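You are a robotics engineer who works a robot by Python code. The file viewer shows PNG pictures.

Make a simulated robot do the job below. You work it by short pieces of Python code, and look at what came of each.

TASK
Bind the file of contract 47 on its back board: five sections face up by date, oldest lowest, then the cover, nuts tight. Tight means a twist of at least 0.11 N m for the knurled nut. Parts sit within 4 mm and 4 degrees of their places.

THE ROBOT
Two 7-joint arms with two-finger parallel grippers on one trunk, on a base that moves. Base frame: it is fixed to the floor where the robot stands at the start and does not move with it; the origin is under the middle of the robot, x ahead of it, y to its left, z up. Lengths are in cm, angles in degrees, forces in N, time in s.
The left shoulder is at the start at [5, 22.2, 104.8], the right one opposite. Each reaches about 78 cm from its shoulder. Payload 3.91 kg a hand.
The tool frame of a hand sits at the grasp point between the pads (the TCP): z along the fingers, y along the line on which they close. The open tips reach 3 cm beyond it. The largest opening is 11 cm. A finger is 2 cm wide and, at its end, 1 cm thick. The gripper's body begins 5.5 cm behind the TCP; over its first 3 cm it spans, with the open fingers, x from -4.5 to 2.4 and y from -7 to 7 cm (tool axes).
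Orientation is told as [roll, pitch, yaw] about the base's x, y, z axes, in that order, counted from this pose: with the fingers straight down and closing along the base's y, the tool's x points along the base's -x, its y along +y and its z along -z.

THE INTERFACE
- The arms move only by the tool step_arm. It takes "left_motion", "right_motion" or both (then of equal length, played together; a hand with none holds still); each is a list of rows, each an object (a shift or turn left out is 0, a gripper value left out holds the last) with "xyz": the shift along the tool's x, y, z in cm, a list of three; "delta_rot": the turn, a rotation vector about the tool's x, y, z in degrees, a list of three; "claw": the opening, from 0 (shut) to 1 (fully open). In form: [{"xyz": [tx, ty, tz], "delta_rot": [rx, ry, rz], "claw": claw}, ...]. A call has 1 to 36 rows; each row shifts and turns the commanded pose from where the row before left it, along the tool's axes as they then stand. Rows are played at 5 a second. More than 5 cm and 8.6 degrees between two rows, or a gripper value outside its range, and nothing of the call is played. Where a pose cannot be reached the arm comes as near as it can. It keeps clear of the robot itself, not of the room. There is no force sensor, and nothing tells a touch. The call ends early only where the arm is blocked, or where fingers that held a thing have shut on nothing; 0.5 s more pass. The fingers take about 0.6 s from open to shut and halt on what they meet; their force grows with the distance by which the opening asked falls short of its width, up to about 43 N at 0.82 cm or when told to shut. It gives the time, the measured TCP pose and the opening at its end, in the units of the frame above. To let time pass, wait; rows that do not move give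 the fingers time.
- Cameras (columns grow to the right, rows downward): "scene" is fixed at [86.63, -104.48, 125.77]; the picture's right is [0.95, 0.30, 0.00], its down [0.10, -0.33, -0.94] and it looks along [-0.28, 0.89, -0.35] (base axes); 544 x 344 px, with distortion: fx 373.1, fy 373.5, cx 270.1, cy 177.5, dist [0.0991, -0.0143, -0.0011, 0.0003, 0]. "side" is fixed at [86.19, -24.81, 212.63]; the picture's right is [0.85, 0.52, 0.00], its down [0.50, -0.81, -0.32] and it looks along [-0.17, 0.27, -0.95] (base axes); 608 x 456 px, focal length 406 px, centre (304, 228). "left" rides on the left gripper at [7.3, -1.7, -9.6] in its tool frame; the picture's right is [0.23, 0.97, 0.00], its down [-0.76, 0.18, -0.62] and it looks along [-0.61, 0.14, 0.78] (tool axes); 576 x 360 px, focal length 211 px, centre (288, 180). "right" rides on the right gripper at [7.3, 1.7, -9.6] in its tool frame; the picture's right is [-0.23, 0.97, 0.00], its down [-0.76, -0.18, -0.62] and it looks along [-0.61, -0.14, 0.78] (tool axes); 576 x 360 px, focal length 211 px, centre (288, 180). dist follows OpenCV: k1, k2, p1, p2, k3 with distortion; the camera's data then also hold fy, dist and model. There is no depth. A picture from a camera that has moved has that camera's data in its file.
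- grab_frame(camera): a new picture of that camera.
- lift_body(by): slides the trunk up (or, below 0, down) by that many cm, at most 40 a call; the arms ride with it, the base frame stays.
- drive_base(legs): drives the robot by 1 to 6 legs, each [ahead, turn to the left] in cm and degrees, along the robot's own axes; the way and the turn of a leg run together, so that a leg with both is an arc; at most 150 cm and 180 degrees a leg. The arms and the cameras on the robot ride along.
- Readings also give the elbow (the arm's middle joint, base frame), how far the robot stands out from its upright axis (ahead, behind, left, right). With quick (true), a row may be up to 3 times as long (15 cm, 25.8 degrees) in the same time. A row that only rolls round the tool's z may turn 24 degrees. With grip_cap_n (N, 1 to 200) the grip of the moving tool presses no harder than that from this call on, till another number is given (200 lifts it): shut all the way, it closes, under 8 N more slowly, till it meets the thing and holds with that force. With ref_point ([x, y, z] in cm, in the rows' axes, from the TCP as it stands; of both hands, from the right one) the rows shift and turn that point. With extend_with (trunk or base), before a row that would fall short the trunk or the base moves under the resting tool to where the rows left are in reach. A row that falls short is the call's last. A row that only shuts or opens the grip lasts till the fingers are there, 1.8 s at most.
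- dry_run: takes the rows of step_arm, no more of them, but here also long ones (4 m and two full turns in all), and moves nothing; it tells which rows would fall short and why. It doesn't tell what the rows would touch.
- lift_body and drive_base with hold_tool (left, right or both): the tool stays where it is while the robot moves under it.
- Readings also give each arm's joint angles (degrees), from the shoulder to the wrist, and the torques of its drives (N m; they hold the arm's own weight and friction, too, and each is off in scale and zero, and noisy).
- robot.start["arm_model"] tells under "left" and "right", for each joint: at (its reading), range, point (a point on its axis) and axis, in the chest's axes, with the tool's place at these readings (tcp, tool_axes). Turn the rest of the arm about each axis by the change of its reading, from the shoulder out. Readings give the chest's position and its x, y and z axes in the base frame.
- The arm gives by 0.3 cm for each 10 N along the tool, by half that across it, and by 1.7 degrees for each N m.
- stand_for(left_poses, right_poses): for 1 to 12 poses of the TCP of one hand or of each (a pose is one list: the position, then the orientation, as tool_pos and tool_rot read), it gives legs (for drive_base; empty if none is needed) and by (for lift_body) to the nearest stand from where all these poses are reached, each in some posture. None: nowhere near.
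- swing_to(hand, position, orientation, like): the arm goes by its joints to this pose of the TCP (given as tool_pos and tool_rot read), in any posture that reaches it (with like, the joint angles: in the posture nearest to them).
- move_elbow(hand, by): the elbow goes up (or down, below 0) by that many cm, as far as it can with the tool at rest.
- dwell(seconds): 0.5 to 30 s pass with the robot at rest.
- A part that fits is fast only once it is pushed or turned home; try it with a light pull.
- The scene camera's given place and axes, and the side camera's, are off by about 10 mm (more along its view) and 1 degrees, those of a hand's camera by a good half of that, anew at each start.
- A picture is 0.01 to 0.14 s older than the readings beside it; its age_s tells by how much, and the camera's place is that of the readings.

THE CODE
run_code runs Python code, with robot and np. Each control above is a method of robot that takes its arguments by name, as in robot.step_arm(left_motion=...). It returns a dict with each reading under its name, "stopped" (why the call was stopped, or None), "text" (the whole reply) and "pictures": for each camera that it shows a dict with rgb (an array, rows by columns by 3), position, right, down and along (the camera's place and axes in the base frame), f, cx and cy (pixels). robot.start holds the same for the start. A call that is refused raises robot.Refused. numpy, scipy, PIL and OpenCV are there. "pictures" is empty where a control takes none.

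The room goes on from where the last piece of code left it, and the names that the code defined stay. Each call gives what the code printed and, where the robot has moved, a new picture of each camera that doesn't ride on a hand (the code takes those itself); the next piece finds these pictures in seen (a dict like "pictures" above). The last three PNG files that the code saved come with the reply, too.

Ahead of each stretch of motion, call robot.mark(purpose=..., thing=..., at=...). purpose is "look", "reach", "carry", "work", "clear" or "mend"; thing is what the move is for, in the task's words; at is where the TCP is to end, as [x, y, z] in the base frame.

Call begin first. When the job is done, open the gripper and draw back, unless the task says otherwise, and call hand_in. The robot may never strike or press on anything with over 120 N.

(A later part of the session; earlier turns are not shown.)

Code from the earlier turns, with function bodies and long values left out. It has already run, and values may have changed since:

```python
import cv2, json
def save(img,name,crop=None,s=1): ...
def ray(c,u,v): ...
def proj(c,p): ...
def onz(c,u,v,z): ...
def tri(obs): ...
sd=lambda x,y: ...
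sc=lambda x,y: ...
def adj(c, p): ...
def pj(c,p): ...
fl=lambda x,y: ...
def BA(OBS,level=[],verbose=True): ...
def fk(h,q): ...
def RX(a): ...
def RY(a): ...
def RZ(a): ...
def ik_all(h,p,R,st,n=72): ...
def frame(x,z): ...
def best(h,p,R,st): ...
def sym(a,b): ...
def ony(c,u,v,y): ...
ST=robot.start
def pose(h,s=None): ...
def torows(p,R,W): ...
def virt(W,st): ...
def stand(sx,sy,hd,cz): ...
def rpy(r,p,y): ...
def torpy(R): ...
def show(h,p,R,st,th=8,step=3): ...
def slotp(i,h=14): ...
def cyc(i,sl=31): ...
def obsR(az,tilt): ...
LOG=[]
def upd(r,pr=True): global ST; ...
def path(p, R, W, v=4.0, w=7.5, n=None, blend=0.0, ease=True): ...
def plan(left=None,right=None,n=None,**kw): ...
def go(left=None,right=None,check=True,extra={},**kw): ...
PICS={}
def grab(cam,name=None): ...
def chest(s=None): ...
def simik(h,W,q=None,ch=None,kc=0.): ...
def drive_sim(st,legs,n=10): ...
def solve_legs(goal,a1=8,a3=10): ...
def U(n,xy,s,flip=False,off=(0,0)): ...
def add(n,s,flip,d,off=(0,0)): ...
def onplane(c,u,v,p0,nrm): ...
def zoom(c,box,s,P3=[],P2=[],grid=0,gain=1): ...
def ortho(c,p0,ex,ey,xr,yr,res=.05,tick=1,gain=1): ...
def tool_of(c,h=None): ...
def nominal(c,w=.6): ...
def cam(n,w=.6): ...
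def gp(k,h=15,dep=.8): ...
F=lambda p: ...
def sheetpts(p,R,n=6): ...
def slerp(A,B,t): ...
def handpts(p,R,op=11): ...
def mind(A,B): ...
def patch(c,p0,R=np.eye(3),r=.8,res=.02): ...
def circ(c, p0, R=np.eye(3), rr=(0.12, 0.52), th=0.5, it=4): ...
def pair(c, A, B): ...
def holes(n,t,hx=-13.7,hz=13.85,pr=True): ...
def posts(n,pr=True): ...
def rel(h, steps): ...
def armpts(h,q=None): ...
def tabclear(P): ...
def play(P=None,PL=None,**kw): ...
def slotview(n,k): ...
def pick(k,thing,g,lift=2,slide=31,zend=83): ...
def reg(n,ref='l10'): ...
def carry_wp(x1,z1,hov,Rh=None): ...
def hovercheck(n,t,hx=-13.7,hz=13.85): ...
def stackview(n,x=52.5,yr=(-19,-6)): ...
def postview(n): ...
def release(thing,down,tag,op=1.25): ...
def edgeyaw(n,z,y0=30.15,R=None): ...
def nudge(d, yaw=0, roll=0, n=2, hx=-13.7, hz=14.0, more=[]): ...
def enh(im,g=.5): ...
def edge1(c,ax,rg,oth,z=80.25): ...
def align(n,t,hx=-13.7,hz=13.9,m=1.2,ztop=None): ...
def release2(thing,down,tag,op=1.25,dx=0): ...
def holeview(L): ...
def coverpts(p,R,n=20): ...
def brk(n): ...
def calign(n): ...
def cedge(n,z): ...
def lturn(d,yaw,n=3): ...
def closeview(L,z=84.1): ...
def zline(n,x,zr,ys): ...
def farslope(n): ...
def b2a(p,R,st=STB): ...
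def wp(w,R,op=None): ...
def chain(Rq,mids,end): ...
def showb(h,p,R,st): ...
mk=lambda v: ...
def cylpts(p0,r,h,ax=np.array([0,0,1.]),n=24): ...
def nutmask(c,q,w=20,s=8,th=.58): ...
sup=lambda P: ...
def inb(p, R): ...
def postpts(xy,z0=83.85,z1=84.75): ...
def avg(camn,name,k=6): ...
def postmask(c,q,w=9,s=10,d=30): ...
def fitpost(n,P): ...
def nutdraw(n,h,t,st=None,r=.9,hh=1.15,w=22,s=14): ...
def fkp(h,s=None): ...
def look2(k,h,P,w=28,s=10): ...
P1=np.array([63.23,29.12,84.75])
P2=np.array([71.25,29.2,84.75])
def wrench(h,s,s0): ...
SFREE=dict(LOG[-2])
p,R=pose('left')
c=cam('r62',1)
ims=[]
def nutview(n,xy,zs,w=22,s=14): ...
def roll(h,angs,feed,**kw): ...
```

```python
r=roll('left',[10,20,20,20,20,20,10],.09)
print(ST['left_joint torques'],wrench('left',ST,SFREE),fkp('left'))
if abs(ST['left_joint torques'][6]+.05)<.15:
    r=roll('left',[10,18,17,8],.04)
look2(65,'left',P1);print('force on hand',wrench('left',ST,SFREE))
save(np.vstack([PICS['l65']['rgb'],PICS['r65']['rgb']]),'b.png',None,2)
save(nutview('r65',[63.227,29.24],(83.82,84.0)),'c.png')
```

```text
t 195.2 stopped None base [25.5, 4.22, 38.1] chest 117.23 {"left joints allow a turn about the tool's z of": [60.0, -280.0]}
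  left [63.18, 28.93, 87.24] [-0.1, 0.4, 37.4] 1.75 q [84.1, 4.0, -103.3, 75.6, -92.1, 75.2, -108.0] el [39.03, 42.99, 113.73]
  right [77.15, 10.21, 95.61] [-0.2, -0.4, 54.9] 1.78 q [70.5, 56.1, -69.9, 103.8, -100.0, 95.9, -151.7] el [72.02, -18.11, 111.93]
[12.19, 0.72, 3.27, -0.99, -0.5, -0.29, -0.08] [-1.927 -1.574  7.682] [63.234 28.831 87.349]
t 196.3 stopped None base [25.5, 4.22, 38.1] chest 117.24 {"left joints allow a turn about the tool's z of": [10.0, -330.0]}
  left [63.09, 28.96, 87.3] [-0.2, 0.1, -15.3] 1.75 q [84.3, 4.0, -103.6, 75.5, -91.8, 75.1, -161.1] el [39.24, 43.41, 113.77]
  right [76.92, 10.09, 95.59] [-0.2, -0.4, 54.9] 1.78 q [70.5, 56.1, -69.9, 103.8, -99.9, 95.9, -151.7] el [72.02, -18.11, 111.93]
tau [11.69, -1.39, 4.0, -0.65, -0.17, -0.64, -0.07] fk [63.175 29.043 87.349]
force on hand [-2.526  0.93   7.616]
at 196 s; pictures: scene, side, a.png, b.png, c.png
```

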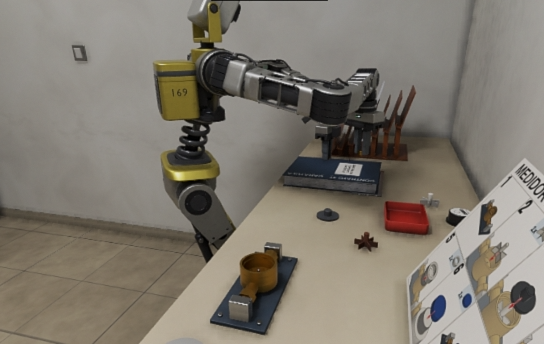

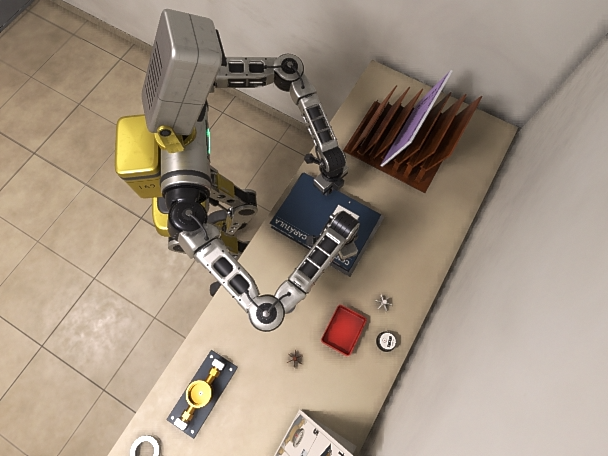

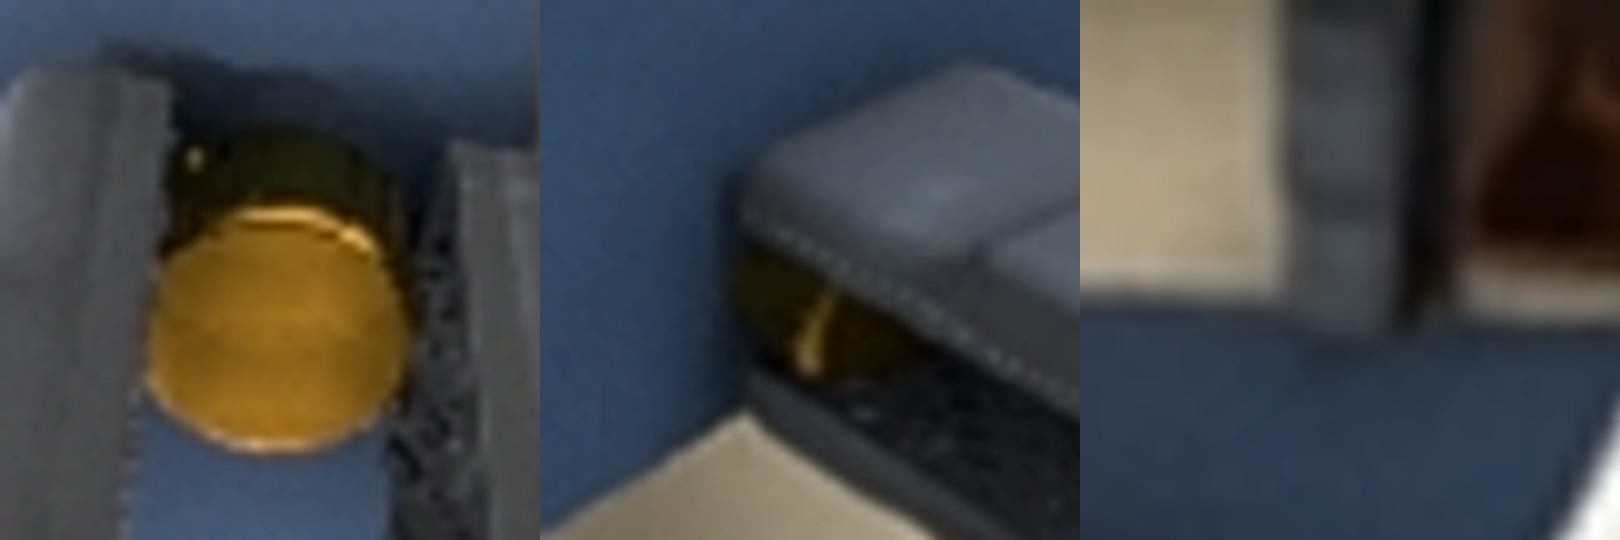

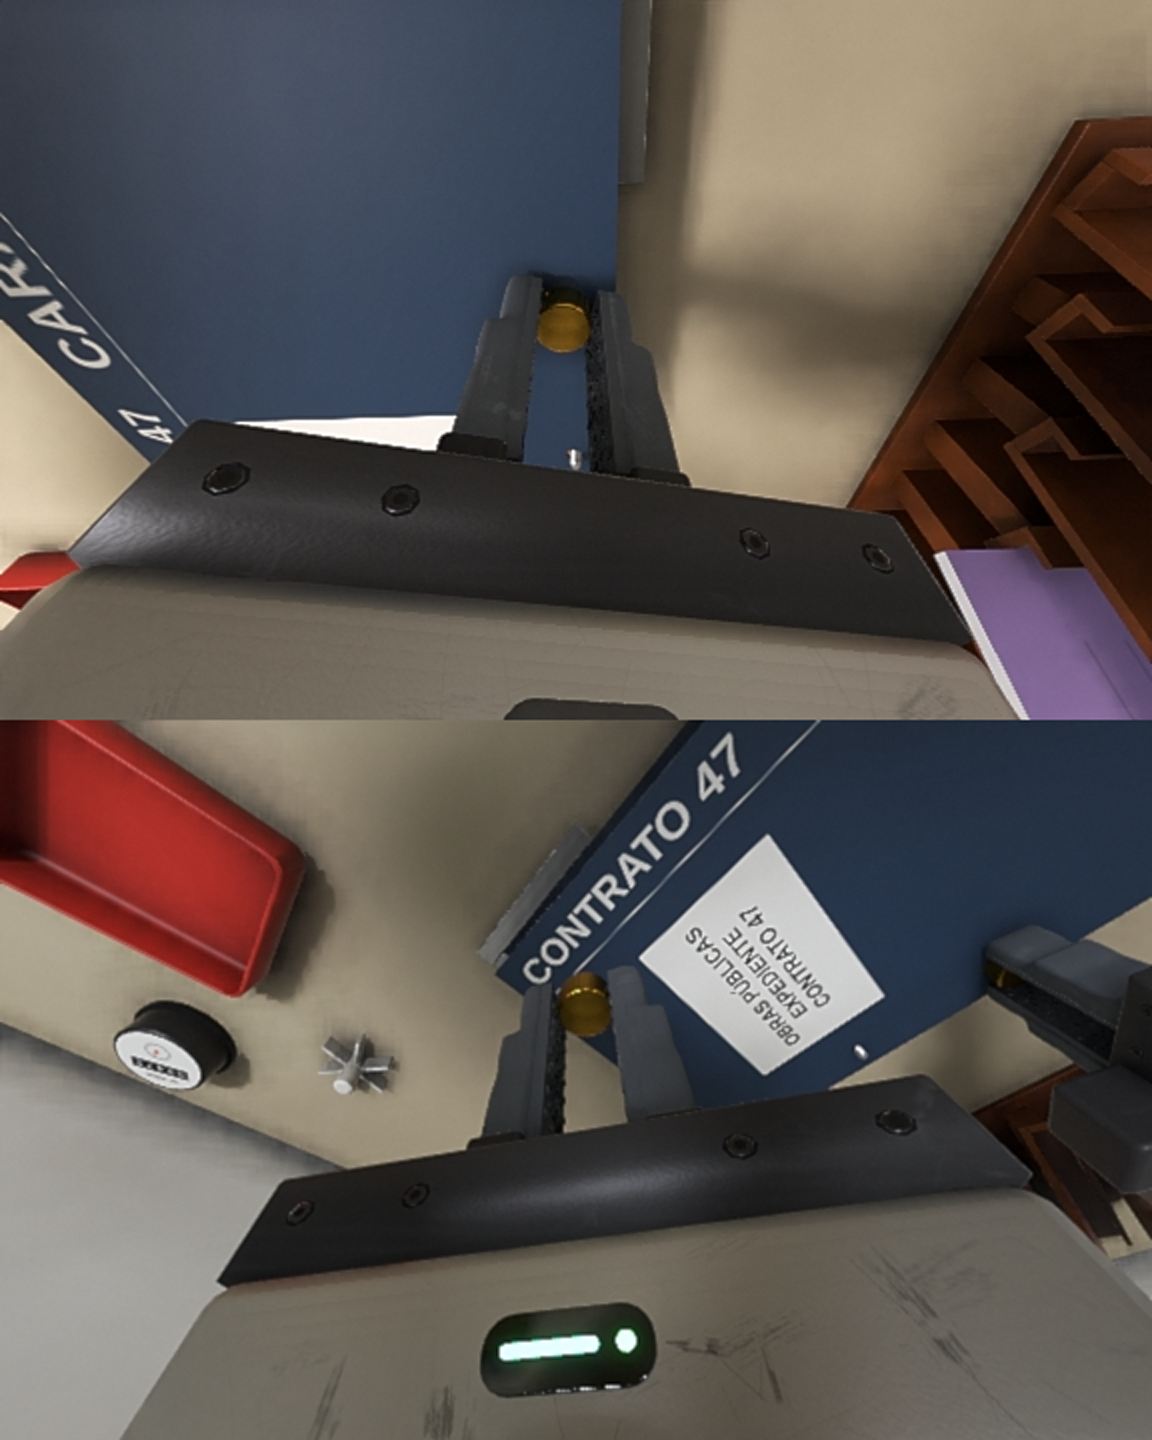

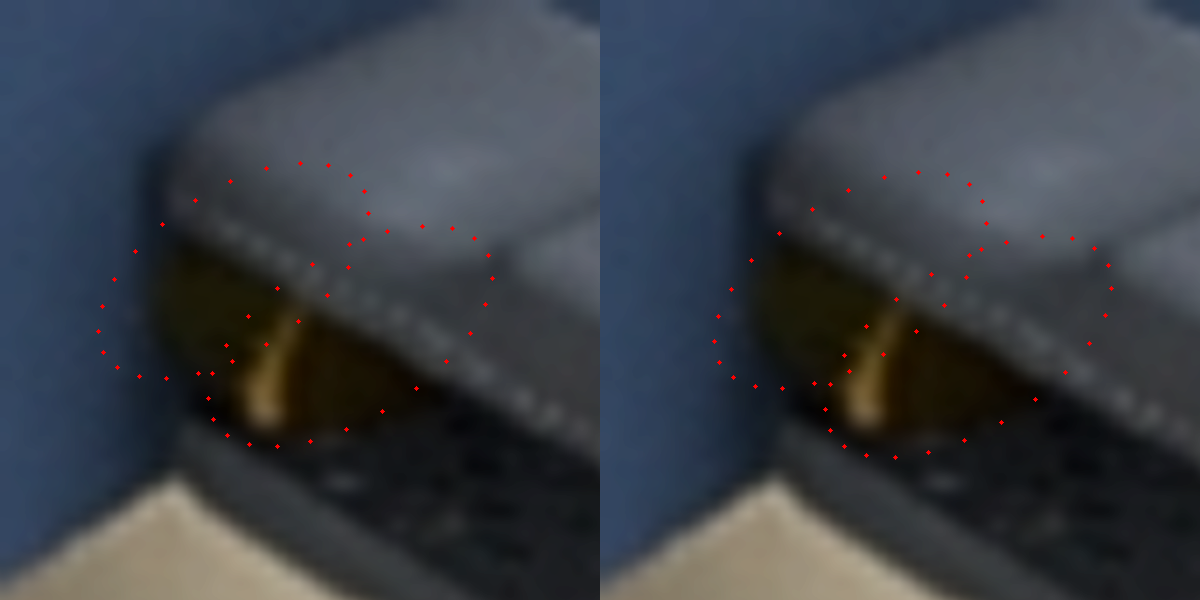

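```python
r=upd(robot.step_arm(left_motion=[{'xyz':[0,0,-.22]},{'xyz':[0,0,-.2]}]))
look2(66,'left',P1);print('force on hand',wrench('left',ST,SFREE))
```

```text
t 196.8 stopped None base [25.5, 4.22, 38.1] chest 117.18 {"left joints allow a turn about the tool's z of": [10.0, -330.0]}
  left [63.09, 28.96, 87.3] [-0.2, 0.1, -15.4] 1.75 q [84.3, 4.0, -103.7, 75.6, -91.7, 75.2, -161.0] el [39.24, 43.41, 113.77]
  right [76.96, 10.09, 95.55] [-0.2, -0.4, 54.9] 1.78 q [70.5, 56.1, -69.9, 103.8, -99.9, 95.9, -151.7] el [72.02, -18.11, 111.93]
tau [15.35, -0.02, 5.68, -0.1, -0.09, -0.34, -0.04] fk [63.189 29.101 87.209]
force on hand [-0.934 -0.02  -1.069]
at 197 s; pictures: scene, side, a.png
```

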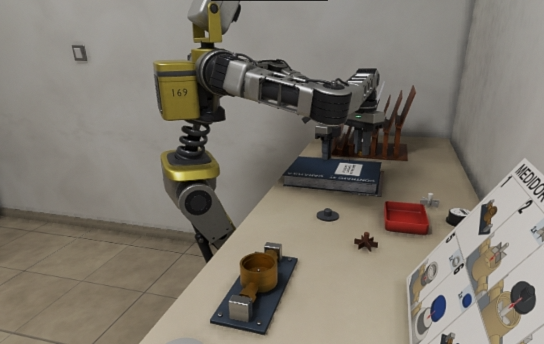

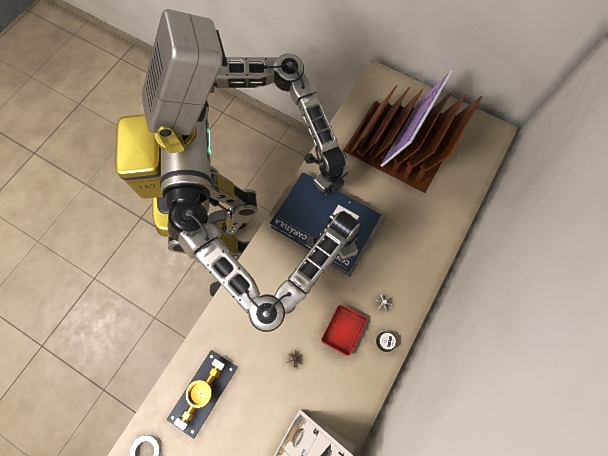

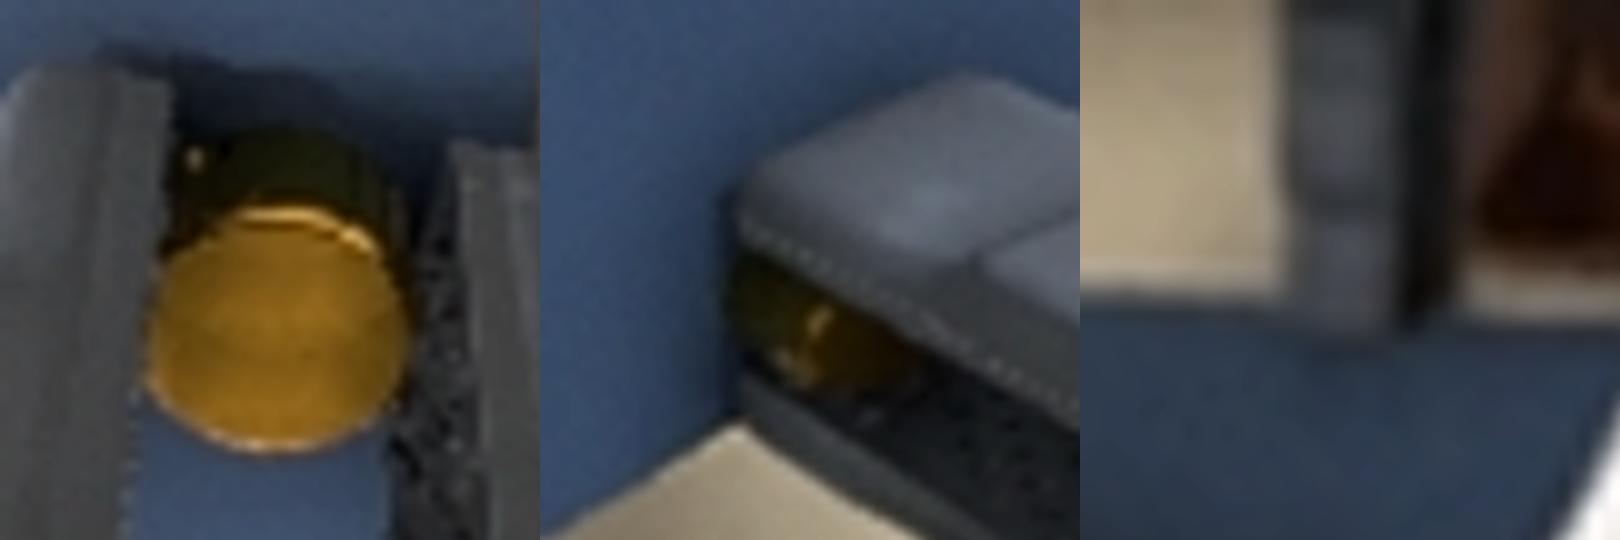

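```python
r=upd(robot.step_arm(left_motion=[{'xyz':[0,0,-.25]}]))
look2(67,'left',P1);print('force on hand',wrench('left',ST,SFREE))
def shift(a,b,box):
    A=cv2.cvtColor(PICS[a]['rgb'],cv2.COLOR_RGB2GRAY).astype(np.float32)[box[1]:box[3],box[0]:box[2]];B=cv2.cvtColor(PICS[b]['rgb'],cv2.COLOR_RGB2GRAY).astype(np.float32)[box[1]:box[3],box[0]:box[2]]
    W=np.eye(2,3,dtype=np.float32);cc,W=cv2.findTransformECC(A,B,W,cv2.MOTION_TRANSLATION,(3,100,1e-6),None,3);return W[:,2].round(2),round(cc,3)
for a,b in (('r65','r66'),('r66','r67')): print('label',shift(a,b,(350,70,450,180)),'tray',shift(a,b,(40,40,200,190)),'finger',shift(a,b,(485,95,540,150)))
print(shift('l66','l67',(10,150,90,210)),shift('l66','l67',(470,50,575,230)))
```

```text
t 197.2 stopped None base [25.5, 4.22, 38.1] chest 117.18 {"left joints allow a turn about the tool's z of": [10.0, -330.0]}
  left [63.1, 28.96, 87.3] [-0.2, 0.2, -15.4] 1.75 q [84.4, 4.0, -103.7, 75.7, -91.7, 75.2, -161.0] el [39.24, 43.41, 113.77]
  right [77.0, 10.16, 95.5] [-0.2, -0.3, 54.9] 1.78 q [70.5, 56.1, -69.9, 103.8, -99.9, 95.9, -151.7] el [72.02, -18.11, 111.93]
tau [17.98, 0.32, 7.81, -0.41, -0.2, -0.13, -0.02] fk [63.236 29.096 87.252]
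force on hand [-0.568 -0.914 -8.496]
label (array([ 0.36, -0.01], dtype=float32), 0.998) tray (array([-0.17,  0.12], dtype=float32), 0.998) finger (array([ 0.53, -0.11], dtype=float32), 0.996)
label (array([ 0.23, -0.25], dtype=float32), 0.998) tray (array([-0.1 , -0.12], dtype=float32), 0.999) finger (array([ 0.34, -0.24], dtype=float32), 0.988)
(array([-0.  ,  0.06], dtype=float32), 1.0) (array([-0.02, -0.05], dtype=float32), 1.0)
at 197 s; pictures: scene, side, a.png
```

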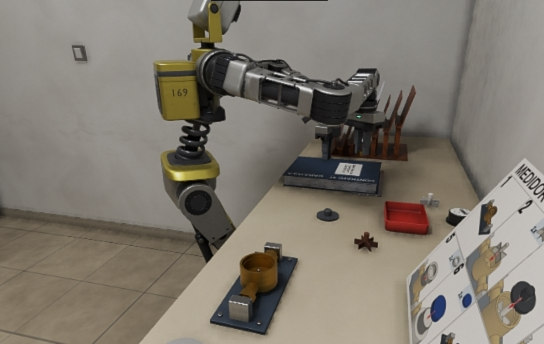

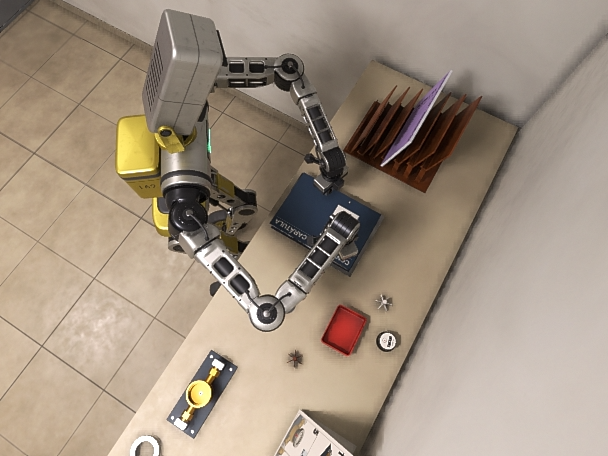

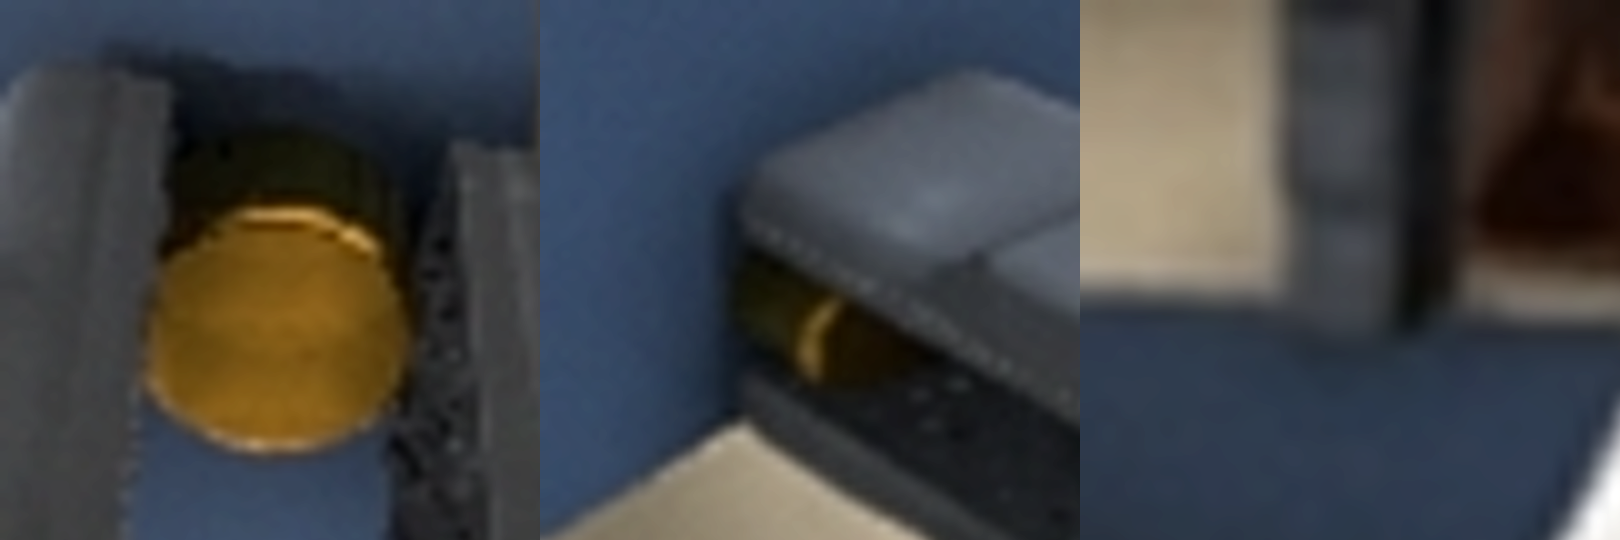

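```python
def regrip(h,back,dz,cap):
    n=int(np.ceil((back-24)/24));a=(back-24)/n
    rows=[{'claw':3.0/11},{'delta_rot':[0,0,-12],'xyz':[0,0,dz]}]+[{'delta_rot':[0,0,-a]}]*n+[{'delta_rot':[0,0,-12]},{'claw':3.0/11},{'claw':0}]
    t=robot.dry_run(**{h+'_motion':rows})['text'];assert 'every row' in t,t
    return upd(robot.step_arm(**{h+'_motion':rows},grip_cap_n=cap))
try:
    r=regrip('left',320,.27,18)
    look2(68,'left',P1);print('force on hand',wrench('left',ST,SFREE))
except robot.Refused as e: print('refused',e)
```

```text
refused row 2 steps farther than a row can; nothing moved
at 197 s; pictures: scene, side
```

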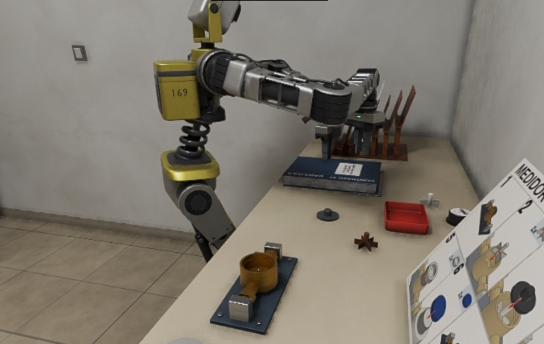

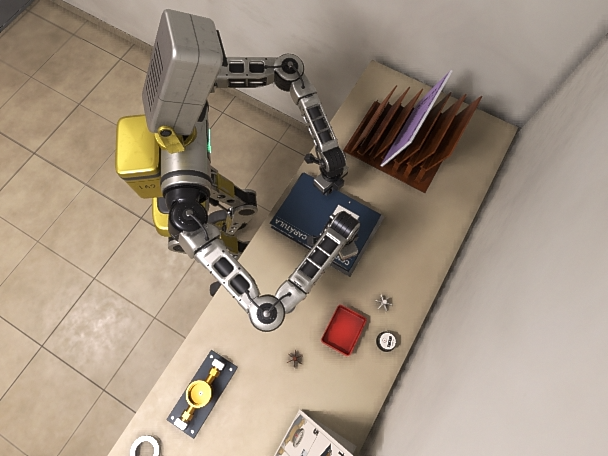

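```python
def regrip(h,back,dz,cap):
    n=int(np.ceil((back-24)/23.5));a=(back-24)/n
    rows=([{'xyz':[0,0,dz]}] if dz else [])+[{'claw':3.0/11},{'delta_rot':[0,0,-12]}]+[{'delta_rot':[0,0,-a]}]*n+[{'delta_rot':[0,0,-12]},{'claw':0}]
    t=robot.dry_run(**{h+'_motion':rows})['text'];assert 'every row' in t,t
    return upd(robot.step_arm(**{h+'_motion':rows},grip_cap_n=cap))
r=regrip('left',320,.27,18)
look2(68,'left',P1);print('force on hand',wrench('left',ST,SFREE))
```

```text
t 201.9 stopped None base [25.5, 4.22, 38.1] chest 117.21 {"left joints allow a turn about the tool's z of": [330.0, -10.0]}
  left [63.21, 29.03, 87.28] [-0.1, 0.1, -55.4] 1.79 q [81.9, 4.6, -100.3, 75.7, -95.2, 77.5, 158.9] el [39.03, 43.19, 112.89]
  right [76.98, 10.15, 95.51] [-0.2, -0.5, 54.9] 1.78 q [70.5, 56.1, -69.9, 103.8, -100.0, 95.9, -151.7] el [72.02, -18.11, 111.93]
tau [14.27, -0.49, 5.86, 0.02, 0.04, 0.0, -0.05] fk [63.288 29.192 87.22 ]
force on hand [ 0.569  0.146 -1.106]
at 202 s; pictures: scene, side, a.png
```

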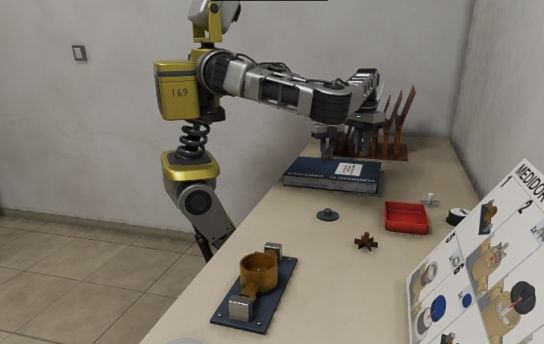

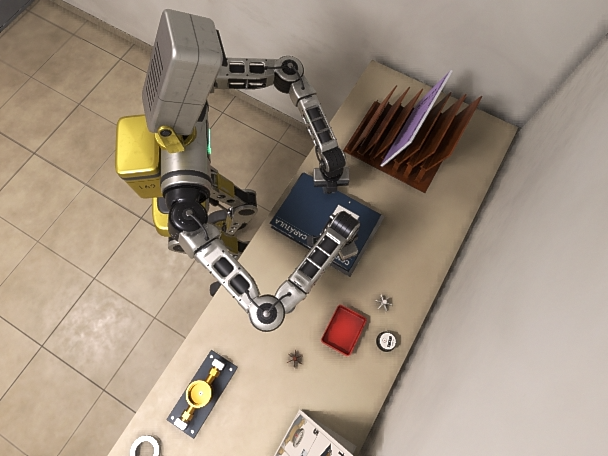

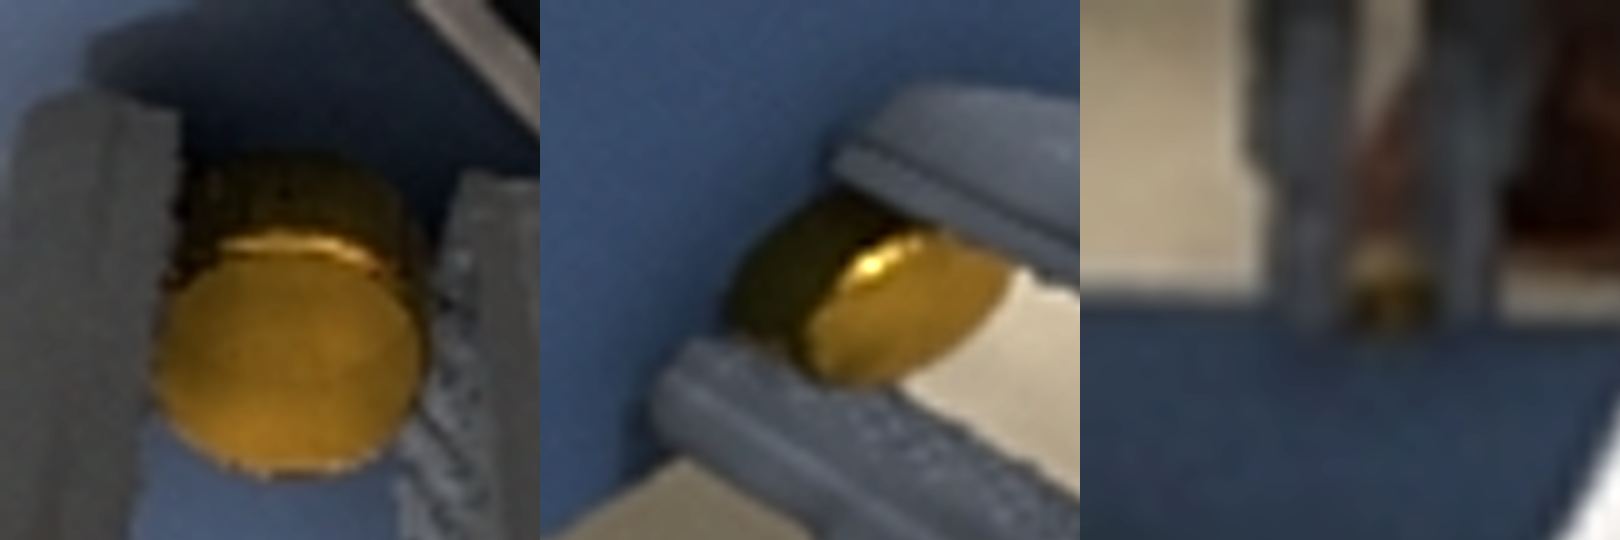

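```python
for i in range(3):
    r=roll('left',[12,21,21,21,21,11],.05)
    t7=ST['left_joint torques'][6];print('>>',ST['left_joint torques'],wrench('left',ST,SFREE),fkp('left'))
    if abs(t7+.05)>.08 or r['stopped']: break
look2(69,'left',P1)
save(np.vstack([PICS['l69']['rgb'],PICS['r69']['rgb']]),'b.png',None,2)
```

```text
t 203.5 stopped None base [25.5, 4.22, 38.1] chest 117.32 {"left joints allow a turn about the tool's z of": [220.0, -120.0]}
  left [63.38, 28.92, 87.19] [0.2, 0.2, -162.8] 1.8 q [83.0, 4.3, -101.9, 75.6, -93.9, 76.1, 51.8] el [39.1, 43.15, 113.25]
  right [77.01, 10.14, 95.49] [-0.2, -0.5, 54.9] 1.78 q [70.5, 56.1, -69.9, 103.8, -100.0, 95.9, -151.7] el [72.02, -18.11, 111.93]
>> [14.44, 1.03, 4.65, 0.71, 0.24, 0.58, -0.08] [ 3.569 -0.976 -1.34 ] [63.382 29.021 87.298]
t 205.0 stopped None base [25.5, 4.22, 38.1] chest 117.32 {"left joints allow a turn about the tool's z of": [110.0, -230.0]}
  left [63.21, 28.89, 87.11] [-0.1, 0.3, 90.4] 1.8 q [83.7, 4.3, -102.9, 75.9, -92.9, 75.2, -54.8] el [38.97, 43.27, 113.6]
  right [76.99, 10.14, 95.49] [-0.2, -0.5, 54.9] 1.78 q [70.5, 56.1, -69.9, 103.8, -100.0, 95.9, -151.7] el [72.02, -18.11, 111.93]
>> [13.49, 1.02, 4.24, 0.12, 0.19, 0.49, -0.07] [ 2.885 -1.102  1.03 ] [63.292 28.93  87.303]
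t 206.5 stopped None base [25.5, 4.22, 38.1] chest 117.32 {"left joints allow a turn about the tool's z of": [10.0, -330.0]}
  left [63.38, 29.1, 87.21] [-0.3, 0.0, -16.8] 1.8 q [84.1, 4.1, -103.6, 75.6, -92.0, 75.0, -162.4] el [39.25, 43.22, 113.49]
  right [76.98, 10.14, 95.51] [-0.2, -0.5, 54.9] 1.78 q [70.5, 56.1, -69.9, 103.8, -100.0, 95.9, -151.7] el [72.02, -18.11, 111.93]
>> [13.34, 0.14, 4.4, -0.15, 0.16, 0.19, -0.04] [ 1.556 -0.373  1.904] [63.192 28.994 87.253]
tau [13.34, 0.14, 4.4, -0.15, 0.16, 0.19, -0.04] fk [63.192 28.994 87.253]
at 206 s; pictures: scene, side, a.png, b.png
```

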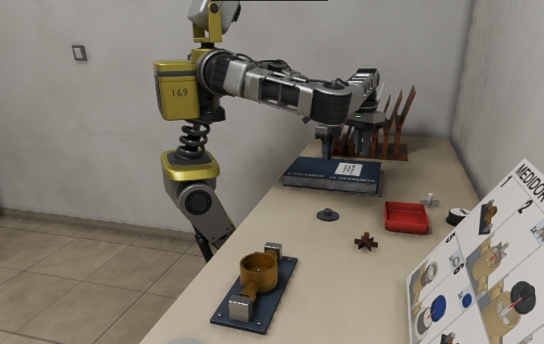

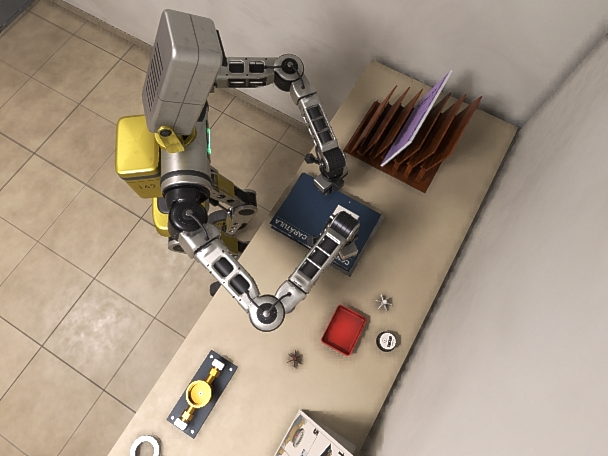

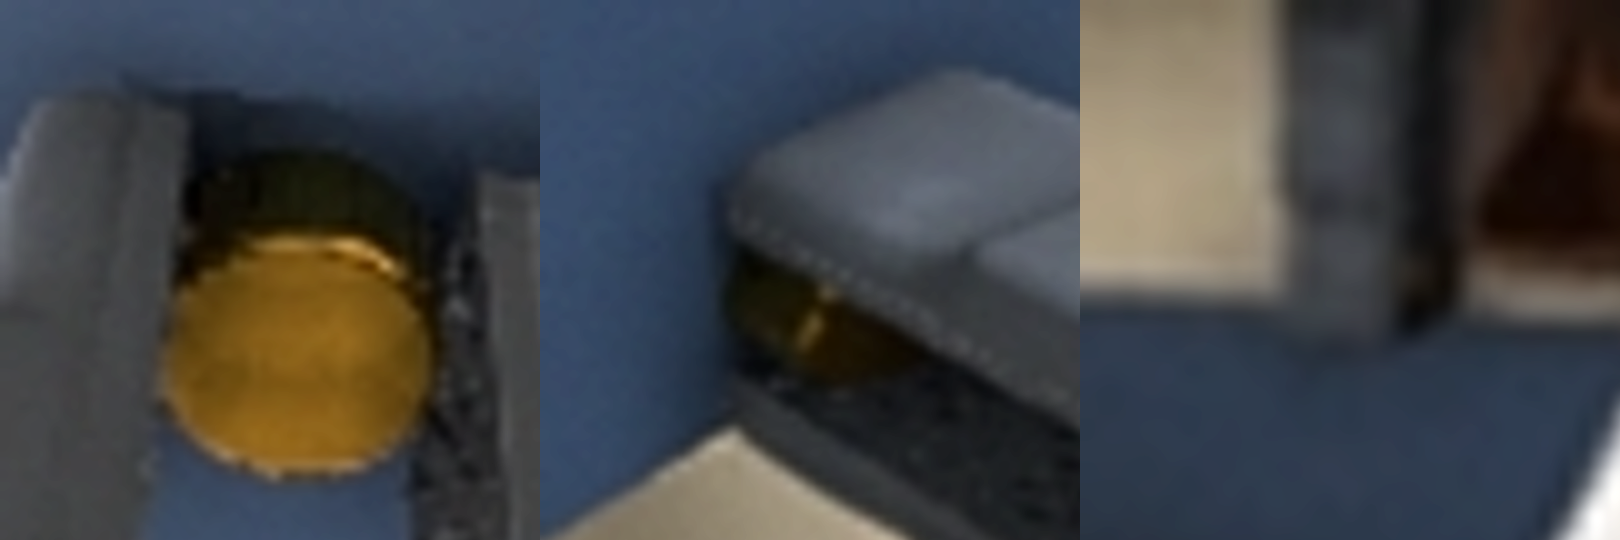

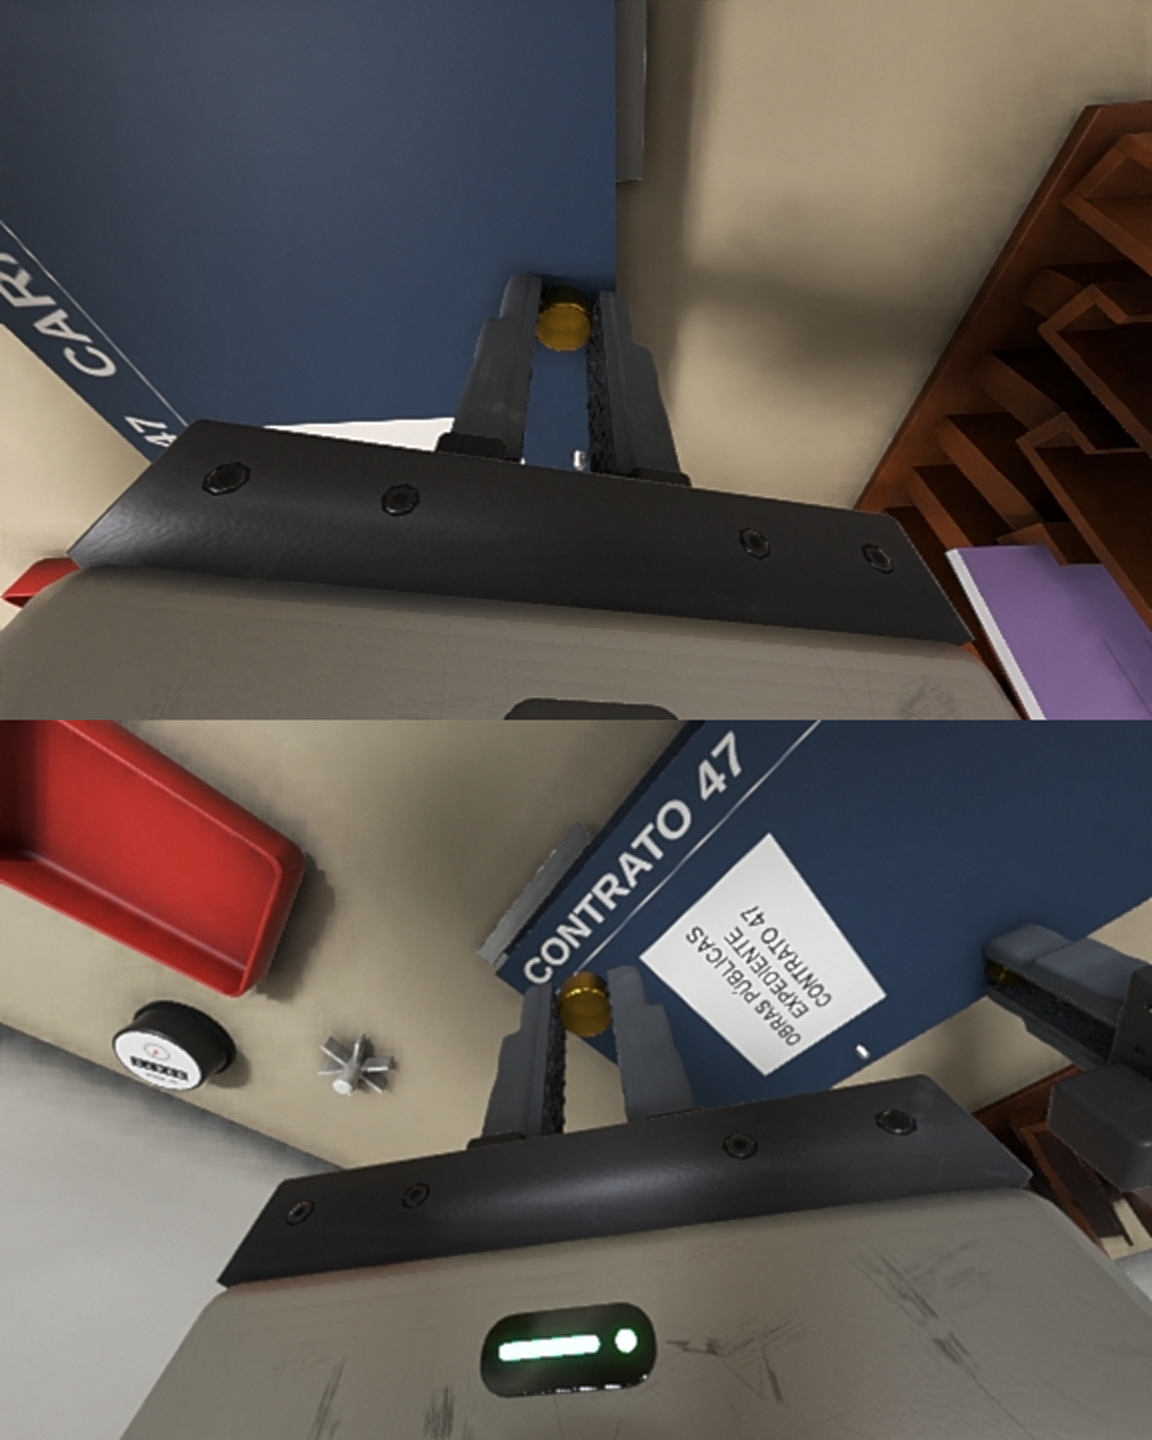

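```python
names=['l61a','l63','l64','l65','l67','l68','l69']
ims=[enh(zoom(PICS[n],(262,138,302,180),10),1.0) if False else zoom(PICS[n],(262,138,302,180),10,gain=1.8) for n in names]
ims.append(np.zeros_like(ims[0]))
save(np.vstack([np.hstack(ims[:4]),np.hstack(ims[4:])]),'a.png')
# unwrapped side of the nut as the left camera sees it
def unwrap(n,h,t,r=.92):
    c=cam(n,1);p,R=pose(h,PICS[n]['st']);a=np.radians(np.arange(-75,55,.5)*(1 if h=='left' else -1));zs=np.linspace(t[2]-1.25,t[2],26)
    G=np.stack([t[0]+r*np.cos(a)[None]+0*zs[:,None],t[1]+r*np.sin(a)[None]+0*zs[:,None],zs[:,None]+0*a[None]],-1)@R.T+p;uv=pj(c,G).astype(np.float32)
    return cv2.remap(c['rgb'],uv[...,0],uv[...,1],cv2.INTER_CUBIC)
TL=np.array([.01,.13,3.15])
U_=[cv2.resize((255*(unwrap(n,'left',TL)/255.)**.55).astype(np.uint8),None,fx=4,fy=4) for n in ['l59']+names]
save(np.vstack(U_),'b.png')
for n in names[1:]: print(n,shift('l61a',n,(272,160,292,180)))
```

```text
l63 (array([ 0.24, -0.29], dtype=float32), 0.923)
Traceback (most recent call last):
  File "code113", line 13, in <module>
    for n in names[1:]: print(n,shift('l61a',n,(272,160,292,180)))
                                ~~~~~^^^^^^^^^^^^^^^^^^^^^^^^^^^^
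  File "code109", line 5, in shift
    W=np.eye(2,3,dtype=np.float32);cc,W=cv2.findTransformECC(A,B,W,cv2.MOTION_TRANSLATION,(3,100,1e-6),None,3);return W[:,2].round(2),round(cc,3)
                                        ~~~~~~~~~~~~~~~~~~~~^^^^^^^^^^^^^^^^^^^^^^^^^^^^^^^^^^^^^^^^^^^^^^^^^^
cv2.error: OpenCV(4.12.0) /io/opencv/modules/video/src/ecc.cpp:574: error: (-7:Iterations do not converge) NaN encountered. in function 'findTransformECC'
at 206 s; pictures: a.png, b.png
```

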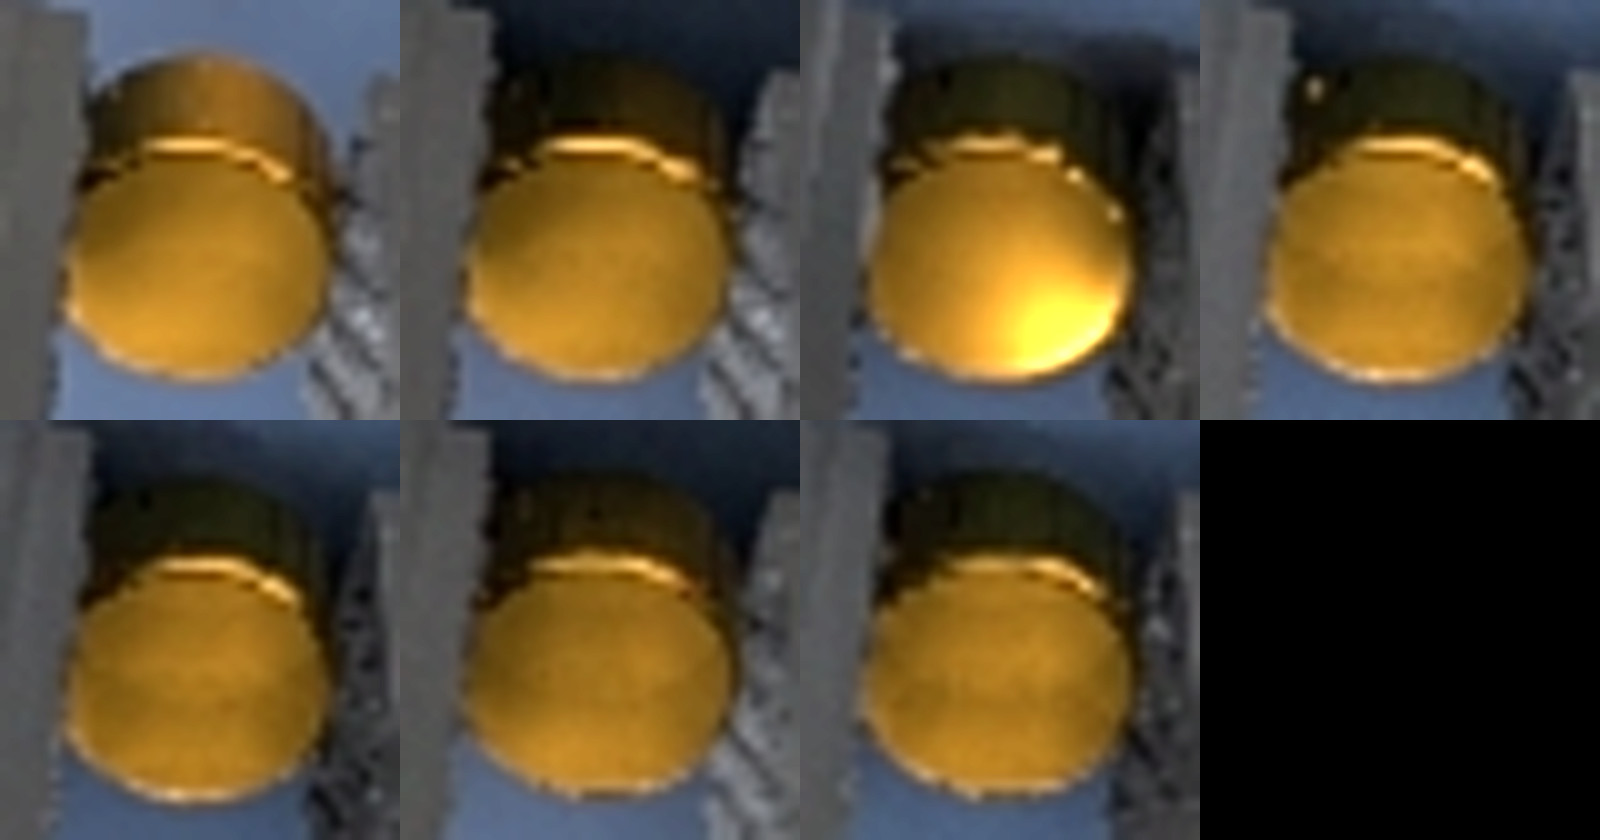

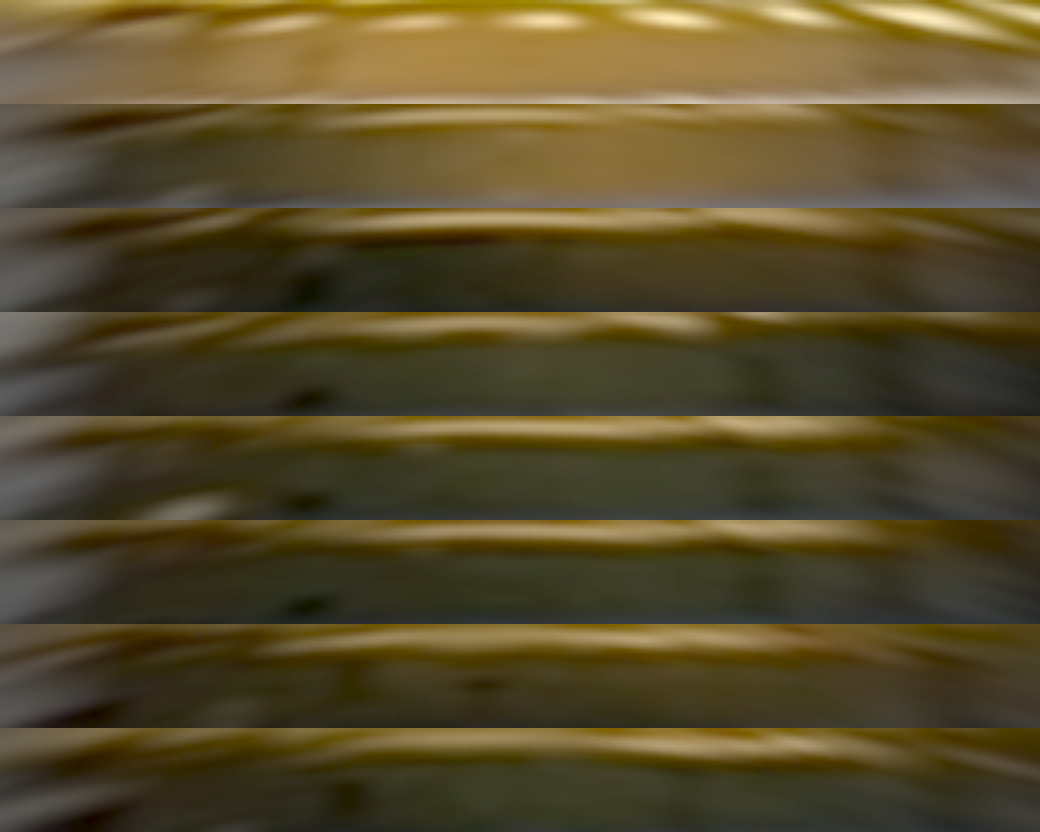

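```python
r=regrip('left',321,0,18);grab('left','l70');nm=['l69','l70'];print(ST['left_joint torques'])
for i in range(3):
    r=roll('left',[12,21,21,21,21,11],.02);grab('left','l71%d'%i);nm.append('l71%d'%i)
    t7=ST['left_joint torques'][6];print('>>',ST['left_joint torques'],wrench('left',ST,SFREE),fkp('left'))
    if abs(t7+.05)>.07 or r['stopped']: break
look2(72,'left',P1)
def unw(nm,h,t,f='b.png'): save(np.vstack([cv2.resize((255*(unwrap(n,h,t)/255.)**.5).astype(np.uint8),None,fx=4,fy=4) for n in nm]),f)
unw(nm,'left',TL)
```

```text
t 211.0 stopped None base [25.5, 4.22, 38.1] chest 117.32 {"left joints allow a turn about the tool's z of": [330.0, -10.0]}
  left [63.39, 29.13, 87.18] [0.0, -0.4, -55.3] 1.81 q [81.8, 4.7, -100.4, 75.9, -95.3, 77.1, 159.2] el [38.84, 43.31, 112.75]
  right [76.98, 10.15, 95.51] [-0.2, -0.5, 54.9] 1.78 q [70.5, 56.1, -69.9, 103.8, -100.0, 95.9, -151.7] el [72.02, -18.11, 111.93]
[14.26, -0.71, 5.64, -0.08, 0.06, 0.01, -0.03]
t 212.6 stopped None base [25.5, 4.22, 38.1] chest 117.32 {"left joints allow a turn about the tool's z of": [220.0, -120.0]}
  left [63.28, 29.07, 87.05] [0.0, -0.1, -162.6] 1.8 q [82.9, 4.2, -101.9, 75.4, -93.7, 76.2, 51.7] el [39.25, 43.01, 113.05]
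  right [77.01, 10.14, 95.49] [-0.2, -0.5, 54.9] 1.78 q [70.5, 56.1, -69.9, 103.8, -100.0, 95.9, -151.7] el [72.02, -18.11, 111.93]
>> [14.38, 1.1, 4.65, 0.36, 0.17, 0.64, -0.02] [ 3.502 -1.4   -1.253] [63.343 28.97  87.229]
t 214.1 stopped None base [25.5, 4.22, 38.1] chest 117.32 {"left joints allow a turn about the tool's z of": [110.0, -230.0]}
  left [63.29, 28.89, 87.09] [-0.2, 0.3, 90.5] 1.8 q [83.6, 4.2, -103.0, 75.7, -92.8, 75.1, -54.8] el [39.2, 43.17, 113.52]
  right [76.99, 10.13, 95.5] [-0.2, -0.5, 54.9] 1.78 q [70.5, 56.1, -69.9, 103.8, -100.0, 95.9, -151.7] el [72.02, -18.11, 111.93]
>> [14.88, 1.48, 5.22, -0.53, -0.22, 0.29, -0.08] [ 1.03  -2.162 -1.208] [63.286 28.899 87.19 ]
t 215.8 stopped None base [25.5, 4.22, 38.1] chest 117.32 {"left joints allow a turn about the tool's z of": [10.0, -330.0]}
  left [63.22, 29.02, 87.09] [-0.2, -0.2, -16.5] 1.8 q [84.1, 4.2, -103.8, 75.9, -92.2, 74.6, -162.0] el [39.2, 43.2, 113.68]
  right [76.98, 10.14, 95.51] [-0.2, -0.5, 54.9] 1.78 q [70.5, 56.1, -69.9, 103.8, -100.0, 95.9, -151.7] el [72.02, -18.11, 111.93]
>> [14.06, -0.07, 5.5, -0.44, -0.18, 0.19, -0.05] [ 0.63  -1.06  -0.403] [63.172 28.957 87.148]
tau [14.06, -0.07, 5.5, -0.44, -0.18, 0.19, -0.05] fk [63.172 28.957 87.148]
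at 216 s; pictures: scene, side, a.png, b.png
```

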